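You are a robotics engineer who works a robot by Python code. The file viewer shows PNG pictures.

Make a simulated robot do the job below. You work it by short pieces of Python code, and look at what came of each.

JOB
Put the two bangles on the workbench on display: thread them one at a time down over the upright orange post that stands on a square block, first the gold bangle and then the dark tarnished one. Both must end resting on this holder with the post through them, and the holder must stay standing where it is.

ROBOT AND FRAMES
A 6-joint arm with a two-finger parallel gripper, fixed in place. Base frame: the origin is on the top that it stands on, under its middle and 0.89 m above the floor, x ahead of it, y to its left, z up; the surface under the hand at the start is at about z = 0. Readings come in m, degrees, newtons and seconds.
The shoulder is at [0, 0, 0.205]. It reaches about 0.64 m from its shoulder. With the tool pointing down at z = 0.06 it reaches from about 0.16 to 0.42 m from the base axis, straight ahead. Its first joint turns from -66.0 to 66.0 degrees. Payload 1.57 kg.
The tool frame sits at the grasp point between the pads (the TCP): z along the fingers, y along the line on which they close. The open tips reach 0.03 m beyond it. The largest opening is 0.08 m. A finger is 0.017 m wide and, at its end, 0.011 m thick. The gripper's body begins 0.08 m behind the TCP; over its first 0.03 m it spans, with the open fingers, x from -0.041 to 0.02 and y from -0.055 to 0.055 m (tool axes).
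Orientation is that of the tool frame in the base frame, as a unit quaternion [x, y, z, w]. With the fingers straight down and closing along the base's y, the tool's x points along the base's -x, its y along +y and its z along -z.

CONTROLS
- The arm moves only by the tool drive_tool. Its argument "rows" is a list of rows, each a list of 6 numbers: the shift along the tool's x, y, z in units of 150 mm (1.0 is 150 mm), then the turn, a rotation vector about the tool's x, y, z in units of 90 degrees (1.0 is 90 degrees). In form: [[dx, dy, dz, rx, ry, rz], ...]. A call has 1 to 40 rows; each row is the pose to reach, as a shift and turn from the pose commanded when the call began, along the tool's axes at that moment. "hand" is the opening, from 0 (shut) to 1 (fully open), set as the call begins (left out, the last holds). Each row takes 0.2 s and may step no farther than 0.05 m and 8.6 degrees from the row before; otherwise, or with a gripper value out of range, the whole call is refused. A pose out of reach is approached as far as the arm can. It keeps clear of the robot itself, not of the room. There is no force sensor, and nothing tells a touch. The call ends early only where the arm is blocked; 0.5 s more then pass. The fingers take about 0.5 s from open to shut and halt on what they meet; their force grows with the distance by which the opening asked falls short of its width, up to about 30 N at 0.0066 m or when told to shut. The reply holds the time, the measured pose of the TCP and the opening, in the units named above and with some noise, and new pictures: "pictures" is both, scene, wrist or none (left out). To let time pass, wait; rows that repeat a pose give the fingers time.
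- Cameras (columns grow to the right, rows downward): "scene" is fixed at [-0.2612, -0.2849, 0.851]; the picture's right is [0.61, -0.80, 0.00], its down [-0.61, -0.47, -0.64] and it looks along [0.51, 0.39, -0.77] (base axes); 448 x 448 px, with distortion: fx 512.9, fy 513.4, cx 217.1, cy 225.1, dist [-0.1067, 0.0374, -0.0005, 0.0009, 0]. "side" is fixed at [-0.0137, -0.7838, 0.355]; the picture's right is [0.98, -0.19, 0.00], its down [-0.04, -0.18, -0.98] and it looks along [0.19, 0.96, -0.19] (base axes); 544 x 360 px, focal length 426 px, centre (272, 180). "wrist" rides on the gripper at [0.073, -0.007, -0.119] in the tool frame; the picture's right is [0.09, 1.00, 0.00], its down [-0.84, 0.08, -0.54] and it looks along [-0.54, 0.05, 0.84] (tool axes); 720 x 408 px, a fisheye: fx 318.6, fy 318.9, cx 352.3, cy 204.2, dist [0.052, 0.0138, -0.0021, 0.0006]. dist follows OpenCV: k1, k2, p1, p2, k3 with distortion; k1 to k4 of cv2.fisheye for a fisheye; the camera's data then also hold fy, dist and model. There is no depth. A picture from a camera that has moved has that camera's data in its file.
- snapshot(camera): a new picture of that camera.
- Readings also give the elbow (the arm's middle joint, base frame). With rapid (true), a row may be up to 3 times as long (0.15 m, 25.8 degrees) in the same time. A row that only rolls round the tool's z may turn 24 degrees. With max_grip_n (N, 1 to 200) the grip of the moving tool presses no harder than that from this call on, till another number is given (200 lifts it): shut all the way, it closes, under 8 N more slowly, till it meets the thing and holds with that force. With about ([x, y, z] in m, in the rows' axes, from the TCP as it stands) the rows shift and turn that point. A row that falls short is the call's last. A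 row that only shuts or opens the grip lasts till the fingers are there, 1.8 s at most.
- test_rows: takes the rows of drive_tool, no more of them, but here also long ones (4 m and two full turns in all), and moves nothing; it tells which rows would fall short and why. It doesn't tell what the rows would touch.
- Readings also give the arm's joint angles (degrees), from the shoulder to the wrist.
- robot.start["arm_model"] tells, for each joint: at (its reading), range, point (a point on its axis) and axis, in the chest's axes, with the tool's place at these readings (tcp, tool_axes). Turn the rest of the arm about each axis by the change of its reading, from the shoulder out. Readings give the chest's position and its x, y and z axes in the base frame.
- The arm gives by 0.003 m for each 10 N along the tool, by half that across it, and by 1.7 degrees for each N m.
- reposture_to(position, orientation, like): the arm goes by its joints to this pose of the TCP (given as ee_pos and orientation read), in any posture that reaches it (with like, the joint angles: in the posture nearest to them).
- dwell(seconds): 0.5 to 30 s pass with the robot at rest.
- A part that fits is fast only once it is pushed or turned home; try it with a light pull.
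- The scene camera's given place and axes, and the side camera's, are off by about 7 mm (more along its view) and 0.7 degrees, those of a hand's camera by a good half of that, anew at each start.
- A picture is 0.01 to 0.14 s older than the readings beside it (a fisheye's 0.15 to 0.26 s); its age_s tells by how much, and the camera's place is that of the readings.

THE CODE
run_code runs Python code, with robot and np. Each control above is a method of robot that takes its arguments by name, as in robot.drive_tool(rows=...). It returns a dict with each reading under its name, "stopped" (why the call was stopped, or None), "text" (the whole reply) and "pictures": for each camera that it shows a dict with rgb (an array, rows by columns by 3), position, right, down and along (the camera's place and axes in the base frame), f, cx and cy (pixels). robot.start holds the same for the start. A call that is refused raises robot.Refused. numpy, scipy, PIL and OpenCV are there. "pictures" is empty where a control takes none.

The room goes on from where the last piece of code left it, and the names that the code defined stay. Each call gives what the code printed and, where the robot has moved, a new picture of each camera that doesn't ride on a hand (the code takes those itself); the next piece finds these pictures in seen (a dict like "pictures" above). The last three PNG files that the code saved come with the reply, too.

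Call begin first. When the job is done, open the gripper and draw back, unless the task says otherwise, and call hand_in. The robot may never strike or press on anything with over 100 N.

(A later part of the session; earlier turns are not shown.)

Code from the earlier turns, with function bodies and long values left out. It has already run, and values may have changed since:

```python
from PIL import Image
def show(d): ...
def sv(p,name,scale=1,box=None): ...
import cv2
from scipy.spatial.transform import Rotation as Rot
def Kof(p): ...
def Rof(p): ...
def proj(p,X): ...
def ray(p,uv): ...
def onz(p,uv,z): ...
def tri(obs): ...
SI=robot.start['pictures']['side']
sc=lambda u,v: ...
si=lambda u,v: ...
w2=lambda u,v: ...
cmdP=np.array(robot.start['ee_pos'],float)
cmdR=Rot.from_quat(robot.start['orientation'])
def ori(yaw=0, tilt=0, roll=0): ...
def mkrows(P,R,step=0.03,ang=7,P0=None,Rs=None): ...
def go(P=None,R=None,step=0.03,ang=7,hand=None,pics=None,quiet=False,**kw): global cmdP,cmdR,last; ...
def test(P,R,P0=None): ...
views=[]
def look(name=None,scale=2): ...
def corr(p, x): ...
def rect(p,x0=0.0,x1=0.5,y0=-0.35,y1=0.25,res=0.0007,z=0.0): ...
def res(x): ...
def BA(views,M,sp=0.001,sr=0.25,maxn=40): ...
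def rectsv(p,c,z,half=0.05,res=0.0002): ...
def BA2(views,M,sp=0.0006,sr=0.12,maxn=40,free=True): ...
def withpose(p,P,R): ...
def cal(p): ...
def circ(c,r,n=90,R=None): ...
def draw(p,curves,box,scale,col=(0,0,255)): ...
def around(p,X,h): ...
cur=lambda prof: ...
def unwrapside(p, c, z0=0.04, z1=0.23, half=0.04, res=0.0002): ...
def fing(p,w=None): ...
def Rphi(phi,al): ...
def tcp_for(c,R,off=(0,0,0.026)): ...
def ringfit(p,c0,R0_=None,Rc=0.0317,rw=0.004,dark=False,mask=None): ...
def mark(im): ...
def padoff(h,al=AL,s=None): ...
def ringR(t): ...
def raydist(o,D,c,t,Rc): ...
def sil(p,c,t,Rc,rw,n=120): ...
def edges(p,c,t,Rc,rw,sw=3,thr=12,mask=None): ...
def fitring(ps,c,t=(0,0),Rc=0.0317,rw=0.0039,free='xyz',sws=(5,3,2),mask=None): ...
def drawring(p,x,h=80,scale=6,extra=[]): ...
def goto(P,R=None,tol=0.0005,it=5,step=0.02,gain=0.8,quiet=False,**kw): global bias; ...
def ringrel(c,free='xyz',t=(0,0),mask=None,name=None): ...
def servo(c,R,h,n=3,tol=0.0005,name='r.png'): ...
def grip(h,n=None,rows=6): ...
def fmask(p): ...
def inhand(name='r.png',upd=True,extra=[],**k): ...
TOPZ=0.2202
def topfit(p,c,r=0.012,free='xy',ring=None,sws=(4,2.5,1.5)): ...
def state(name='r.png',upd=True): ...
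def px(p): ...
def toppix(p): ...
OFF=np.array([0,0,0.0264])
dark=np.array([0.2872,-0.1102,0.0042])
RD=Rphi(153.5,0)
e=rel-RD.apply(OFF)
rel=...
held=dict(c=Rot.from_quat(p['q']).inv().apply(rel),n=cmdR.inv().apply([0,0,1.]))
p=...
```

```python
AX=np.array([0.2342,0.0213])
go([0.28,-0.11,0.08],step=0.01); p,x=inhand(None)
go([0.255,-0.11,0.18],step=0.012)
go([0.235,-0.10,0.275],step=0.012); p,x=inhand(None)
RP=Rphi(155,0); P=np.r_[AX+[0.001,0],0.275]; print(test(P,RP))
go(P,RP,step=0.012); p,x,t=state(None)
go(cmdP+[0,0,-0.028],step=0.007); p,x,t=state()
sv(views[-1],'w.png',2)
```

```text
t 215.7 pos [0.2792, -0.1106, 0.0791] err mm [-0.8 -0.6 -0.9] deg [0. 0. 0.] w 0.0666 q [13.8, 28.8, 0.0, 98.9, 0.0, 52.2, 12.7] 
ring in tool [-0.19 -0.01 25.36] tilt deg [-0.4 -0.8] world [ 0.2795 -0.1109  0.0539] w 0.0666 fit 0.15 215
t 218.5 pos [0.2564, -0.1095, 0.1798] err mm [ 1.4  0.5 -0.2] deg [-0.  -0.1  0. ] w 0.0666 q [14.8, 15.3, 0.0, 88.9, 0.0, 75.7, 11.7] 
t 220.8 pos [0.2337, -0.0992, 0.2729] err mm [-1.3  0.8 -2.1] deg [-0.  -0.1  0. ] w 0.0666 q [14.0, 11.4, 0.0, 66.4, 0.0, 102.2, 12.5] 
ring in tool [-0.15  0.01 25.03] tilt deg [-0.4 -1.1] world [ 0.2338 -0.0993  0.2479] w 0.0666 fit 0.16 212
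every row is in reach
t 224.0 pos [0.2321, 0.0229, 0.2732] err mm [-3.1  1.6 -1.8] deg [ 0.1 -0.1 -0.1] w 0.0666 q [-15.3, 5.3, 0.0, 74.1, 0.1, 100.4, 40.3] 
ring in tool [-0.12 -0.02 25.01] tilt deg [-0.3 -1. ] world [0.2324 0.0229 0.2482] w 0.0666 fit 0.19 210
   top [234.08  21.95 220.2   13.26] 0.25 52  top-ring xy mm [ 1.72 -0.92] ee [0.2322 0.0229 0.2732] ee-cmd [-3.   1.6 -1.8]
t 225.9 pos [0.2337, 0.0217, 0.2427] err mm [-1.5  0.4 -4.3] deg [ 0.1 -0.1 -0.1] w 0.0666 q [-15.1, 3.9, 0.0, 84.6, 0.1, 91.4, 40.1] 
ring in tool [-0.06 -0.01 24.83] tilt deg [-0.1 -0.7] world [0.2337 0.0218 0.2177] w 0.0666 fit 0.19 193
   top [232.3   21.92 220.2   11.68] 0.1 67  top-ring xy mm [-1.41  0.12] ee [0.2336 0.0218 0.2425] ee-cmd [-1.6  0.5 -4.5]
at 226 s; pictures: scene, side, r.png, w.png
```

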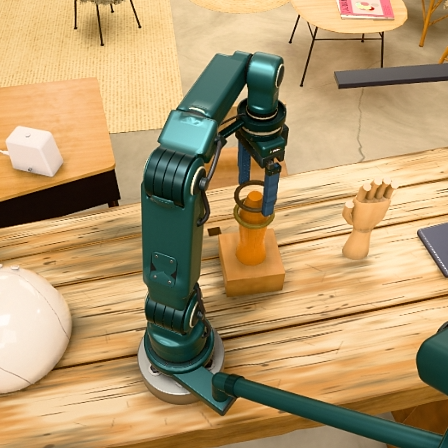

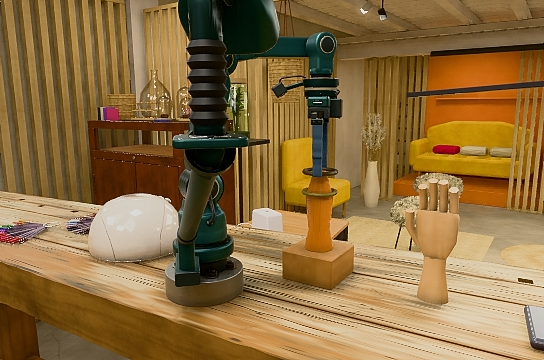

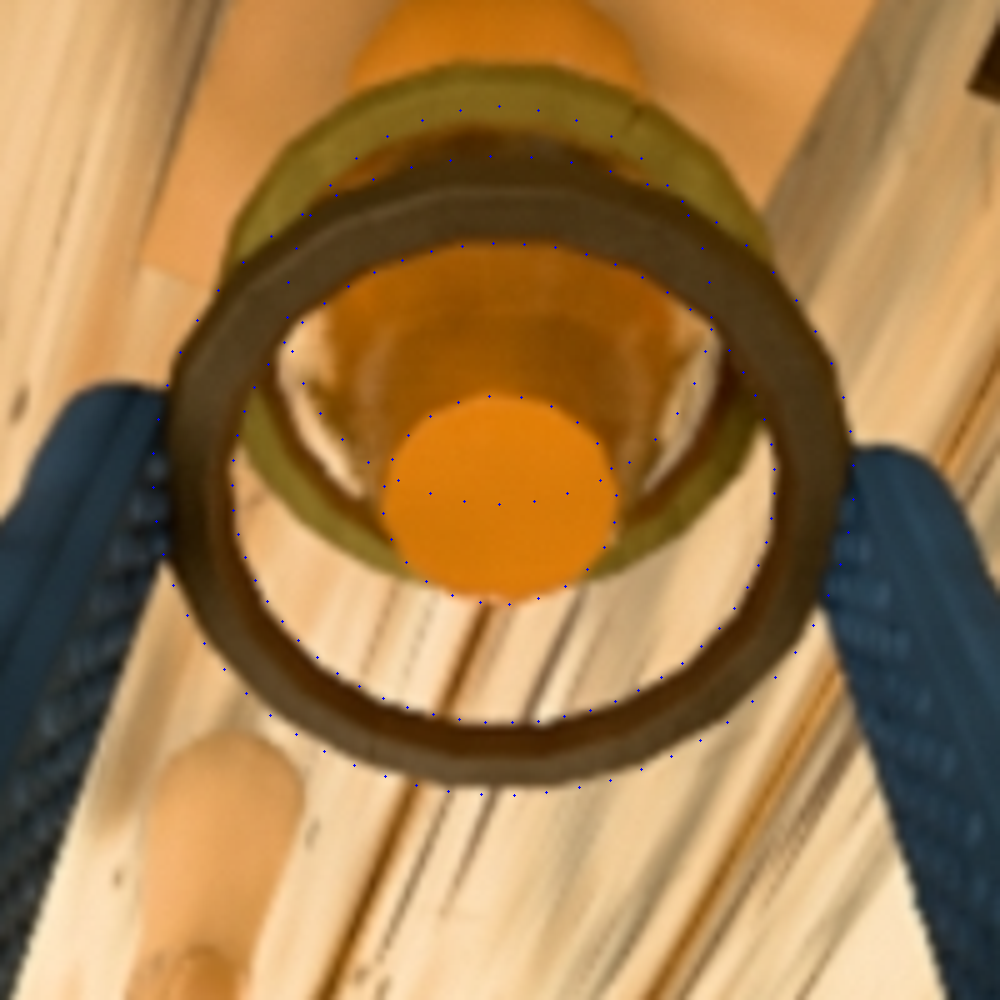

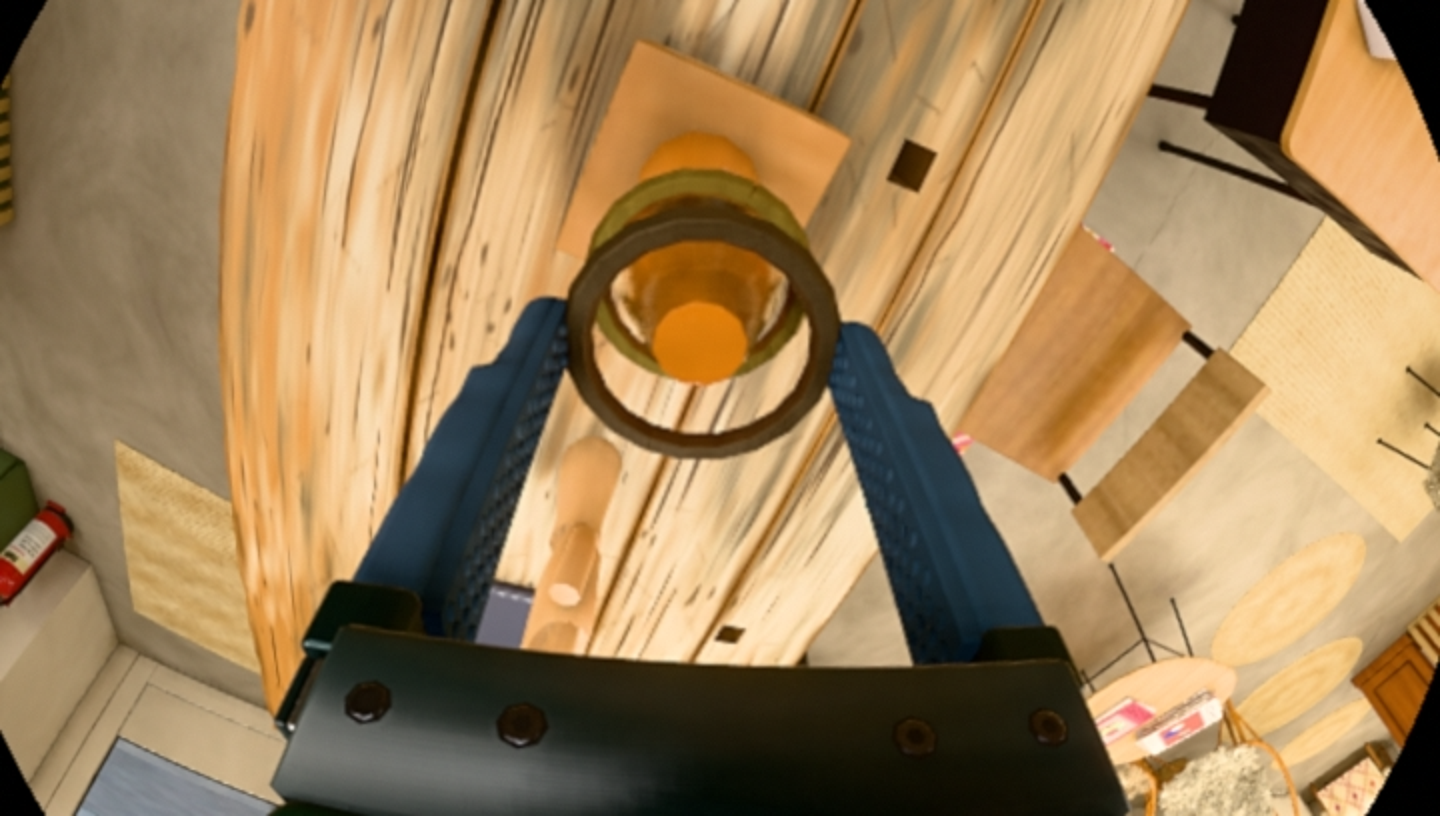

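```python
go(cmdP+[-0.0005,-0.0003,-0.016],step=0.004,quiet=True); p,x,t=state(None)
d=np.clip((t[:2]-x[:2])*0.7,-0.001,0.001)
go(cmdP+[d[0],d[1],-0.010],step=0.003,quiet=True); p,x,t=state(); print(cmdP,toppix(p))
sv(robot.snapshot(camera='side')['pictures']['side'],'si.png',8,(285,140,355,230))
```

```text
ring in tool [-0.09  0.03 25.17] tilt deg [ 1.1 -0.8] world [0.2337 0.0206 0.204 ] w 0.0666 fit 0.2 199
   top [233.13  22.06 220.2   11.86] 0.14 64  top-ring xy mm [-0.58  1.48] ee [0.2336 0.0205 0.2292] ee-cmd [-1.1 -0.5 -1.8]
ring in tool [-0.16 -0.   25.65] tilt deg [ 0.2 -0. ] world [0.234  0.0205 0.193 ] w 0.0666 fit 0.18 158
   top [233.09  21.89 220.2   11.88] 0.12 67  top-ring xy mm [-0.87  1.36] ee [0.2338 0.0205 0.2186] ee-cmd [-0.5 -1.5 -2.4]
[0.2343 0.022  0.221 ] (array([352.8, 197.8]), np.float64(11.88))
at 230 s; pictures: scene, side, r.png, si.png
```

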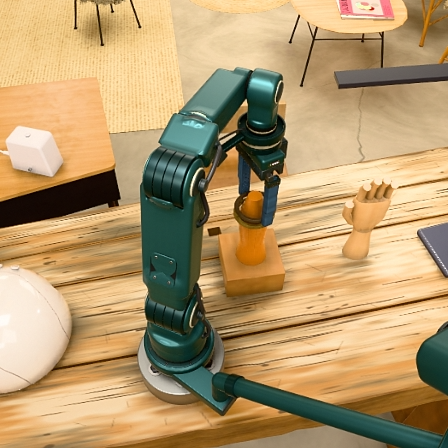

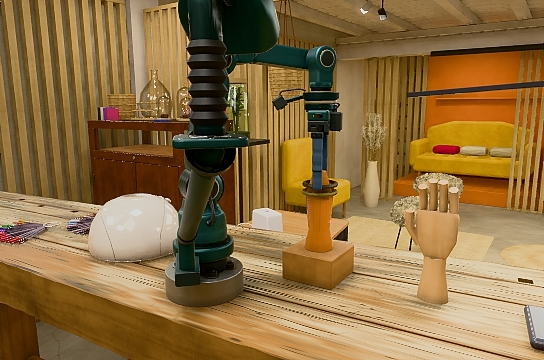

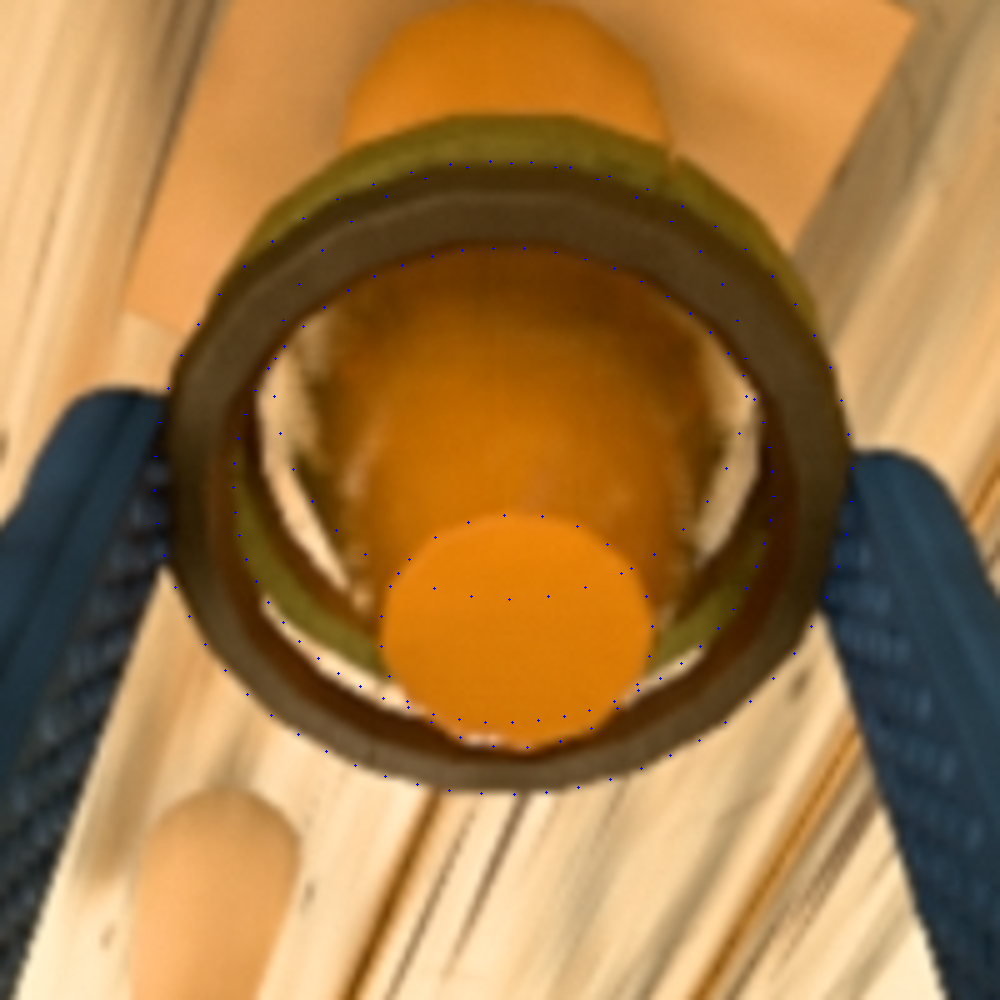

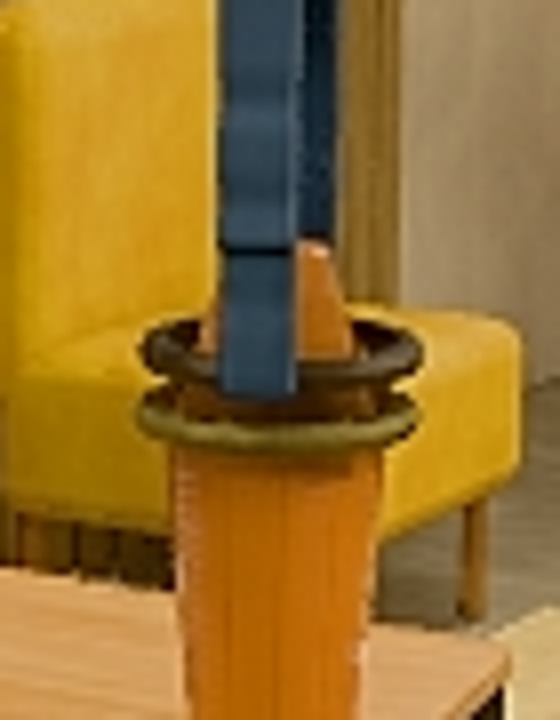

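```python
grip(0,8,rows=3)
go(cmdP+[-0.0008,0.0012,-0.0035],step=0.002,quiet=True); p,x,t=state(None); print('  ',cmdP,toppix(p))
d=np.clip((t[:2]-x[:2])*0.6,-0.0008,0.0008); prev=toppix(p)[0][1]
for i in range(3):
    go(cmdP+[d[0],d[1],-0.0017],step=0.001,quiet=True); d=d*0
    p,x,t=state(); v=toppix(p); print('  ',cmdP,v)
    if v[0][1]-prev<0.8 and i>0: break
    prev=v[0][1]
sv(robot.snapshot(camera='side')['pictures']['side'],'si.png',8,(285,140,355,230))
```

```text
grip w 0.0667 t 230.6 [0.2338, 0.0205, 0.2185] None
ring in tool [-0.18 -0.02 25.75] tilt deg [ 0.1 -0.2] world [0.2329 0.022  0.1887] w 0.0667 fit 0.17 128
   top [232.85  21.95 220.2   11.8 ] 0.13 64  top-ring xy mm [-0.07 -0.09] ee [0.2327 0.0221 0.2145] ee-cmd [-0.8 -1.1 -3. ]
   [0.2335 0.0232 0.2175] (array([350.2, 205.6]), np.float64(11.8))
ring in tool [ 0.29 -0.3  27.68] tilt deg [-1.1 -5.5] world [0.2327 0.0211 0.1871] w 0.0667 fit 0.23 123
   top [234.6   20.55 220.2   12.03] 0.14 58  top-ring xy mm [ 1.87 -0.51] ee [0.2331 0.0211 0.2148] ee-cmd [-0.4 -2.  -1. ]
   [0.2335 0.0231 0.2158] (array([350.4, 207.9]), np.float64(12.03))
ring in tool [-0.41  0.22 27.71] tilt deg [-2.5 -3.5] world [0.2322 0.0216 0.1855] w 0.0667 fit 0.24 134
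   top [233.66  21.81 220.2   12.  ] 0.16 63  top-ring xy mm [1.44 0.24] ee [0.2317 0.0215 0.2132] ee-cmd [-1.8 -1.6 -0.9]
   [0.2335 0.0231 0.2141] (array([352.7, 210.3]), np.float64(12.0))
ring in tool [-0.5  -0.04 27.97] tilt deg [-1.2 -4.2] world [0.2331 0.0207 0.1844] w 0.0667 fit 0.21 134
   top [234.39  20.49 220.2   12.06] 0.14 64  top-ring xy mm [ 1.26 -0.21] ee [0.2326 0.0208 0.2124] ee-cmd [-0.9 -2.3  0. ]
   [0.2335 0.0231 0.2124] (array([351.3, 211.4]), np.float64(12.06))
at 235 s; pictures: scene, side, r.png, si.png
```

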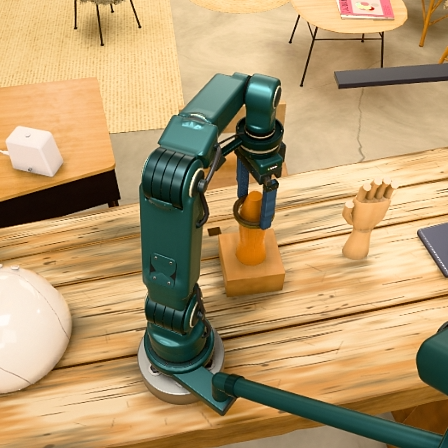

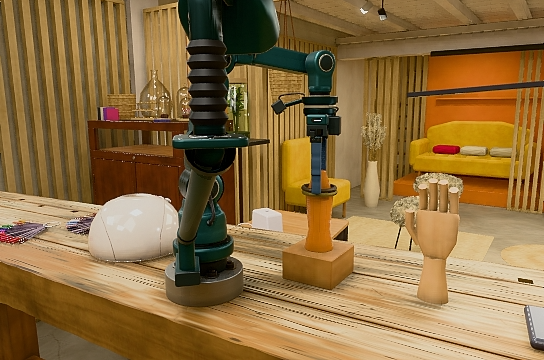

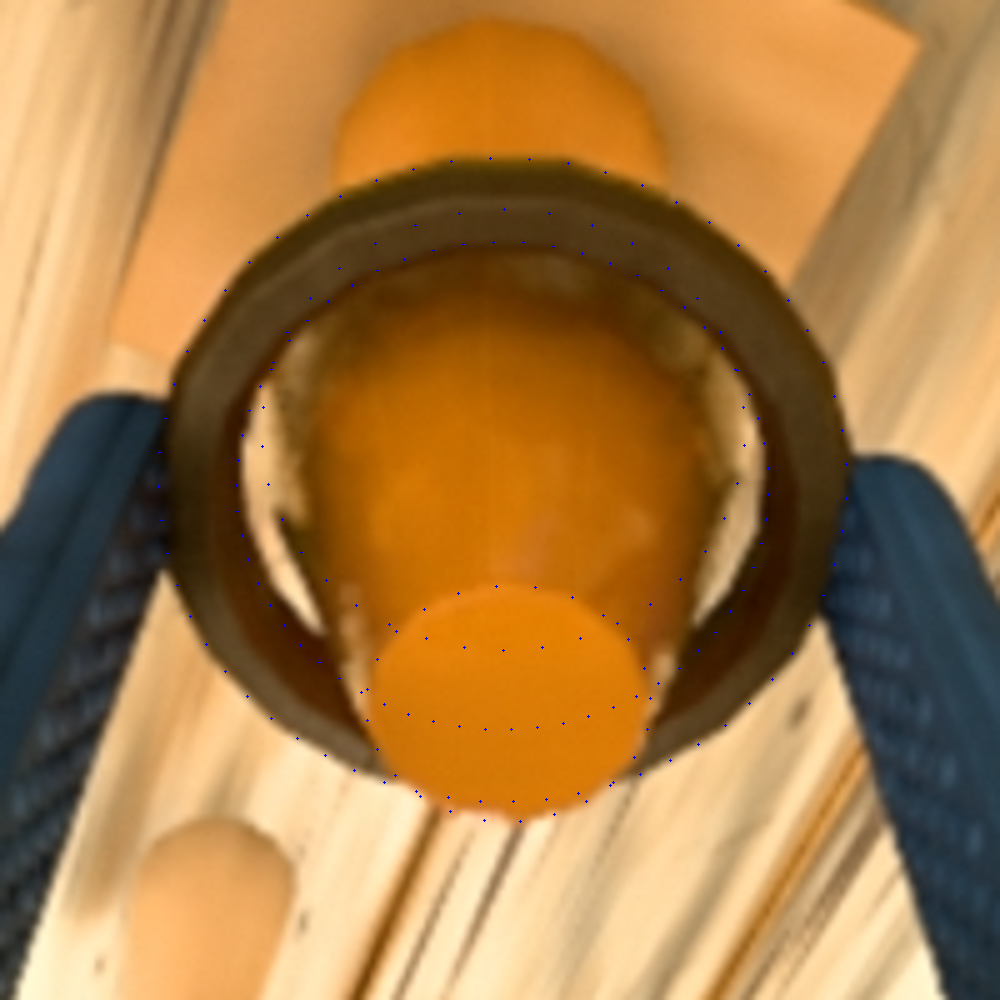

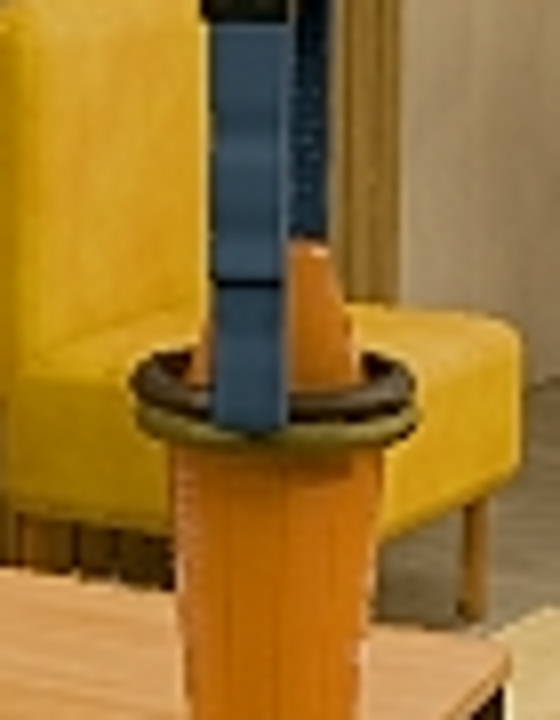

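```python
go(cmdP+[0,0,0.0005],quiet=True)
grip(1,rows=6); robot.dwell(seconds=1)
go([cmdP[0],cmdP[1],0.285],step=0.008)
go([0.18,-0.10,0.28],Rphi(100,0),step=0.02,ang=6)
robot.dwell(seconds=5)
p=cal(look()); sv(p,'w.png',4,(240,100,520,320))
s2=robot.snapshot(camera='side')['pictures']['side']; c2=robot.snapshot(camera='scene')['pictures']['scene']
a=np.hstack([np.array(Image.fromarray(q['rgb'].astype(np.uint8)).crop((270,150,480,320)).resize((840,680),Image.BICUBIC)) for q in (SI,s2)]); Image.fromarray(a).save('si.png')
def shift(a,b,box):
    f=lambda q:cv2.cvtColor(q['rgb'].astype(np.uint8),cv2.COLOR_RGB2GRAY)[box[1]:box[3],box[0]:box[2]].astype(np.float32)
    W=np.eye(2,3,dtype=np.float32); cv2.findTransformECC(f(a),f(b),W,cv2.MOTION_TRANSLATION); return W[:,2]
print('block px side',shift(SI,s2,(278,240,357,292)),'hand px side',shift(SI,s2,(403,175,464,305)))
print(topfit(p,np.r_[0.2335,0.0215,TOPZ],free='xyr'))
```

```text
grip w 0.08 t 237.8 [0.2327, 0.0201, 0.2132] None
t 241.3 pos [0.2329, 0.0233, 0.2833] err mm [-0.6  0.2 -1.7] deg [ 0.2 -0.2 -0.1] w 0.08 q [-15.4, 6.4, 0.0, 69.5, 0.1, 104.0, 40.5] 
t 243.9 pos [0.178, -0.1005, 0.2776] err mm [-2.  -0.5 -2.4] deg [ 0.1 -0.4 -0.2] w 0.08 q [18.3, -2.5, 0.0, 81.8, 0.3, 100.4, 61.9] 
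block px side [0.7152 0.0472] hand px side [-0.0451 -0.0488]
(array([0.2338, 0.0203, 0.2202, 0.0119]), np.float64(0.2697366067612268), np.int64(20))
at 249 s; pictures: scene, side, w.png, si.png
```

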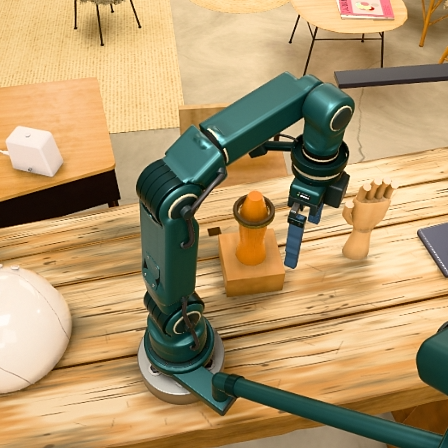

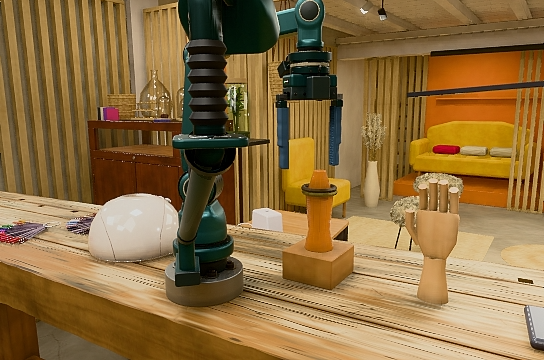

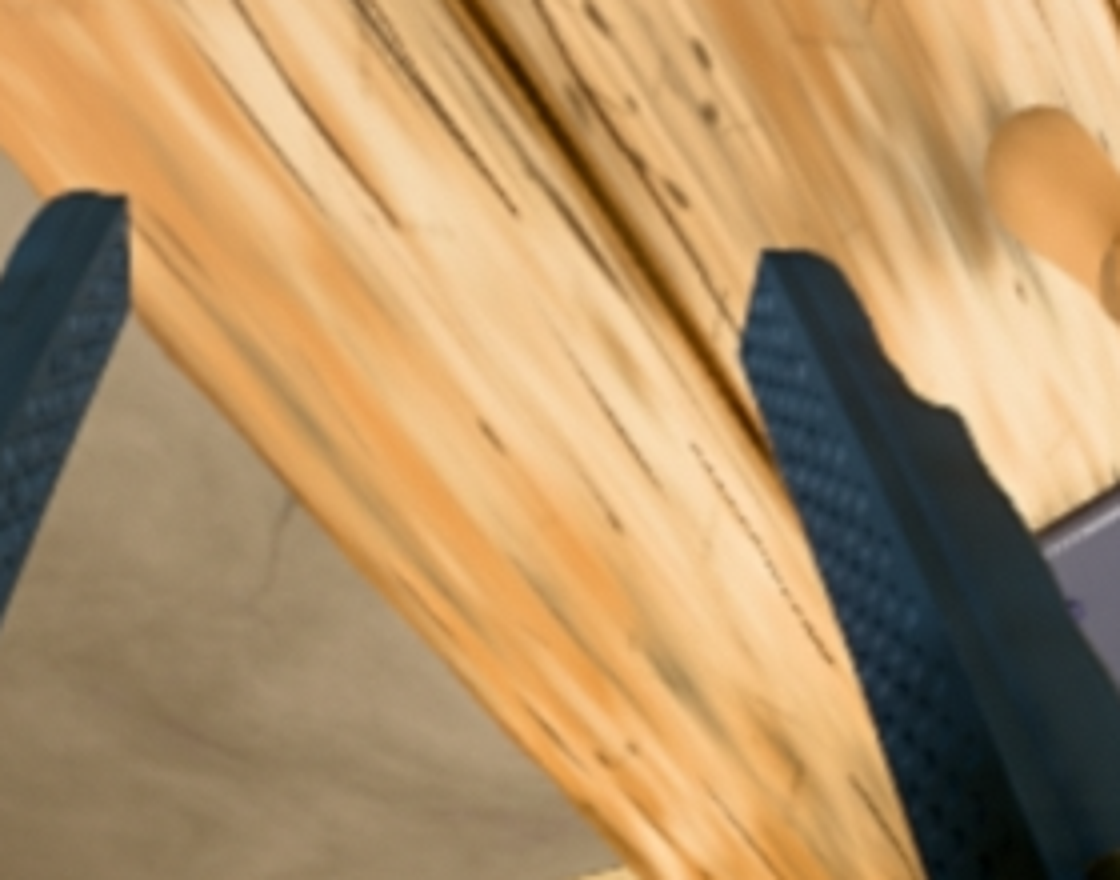

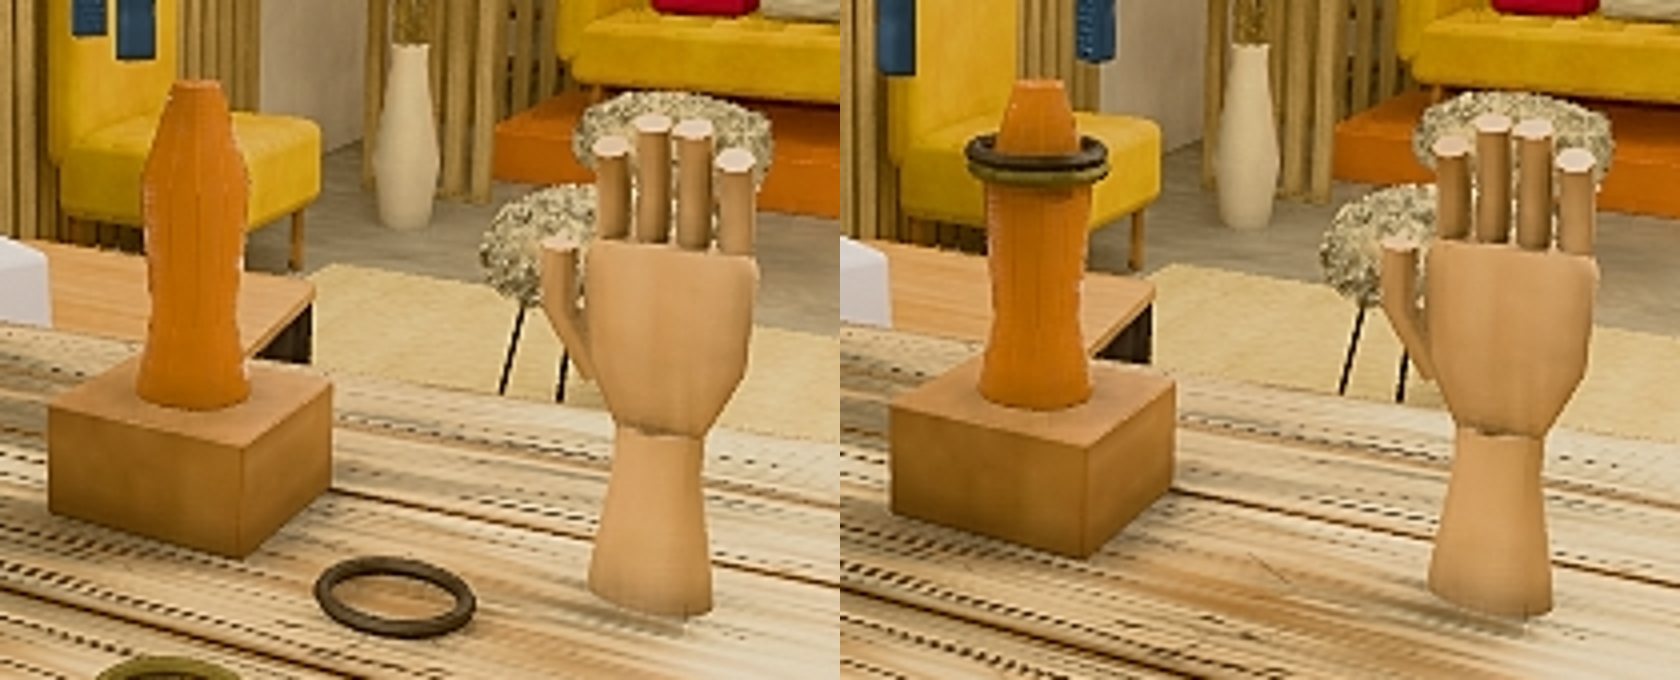

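Request:
hand_in()

```text
Handed in.
```

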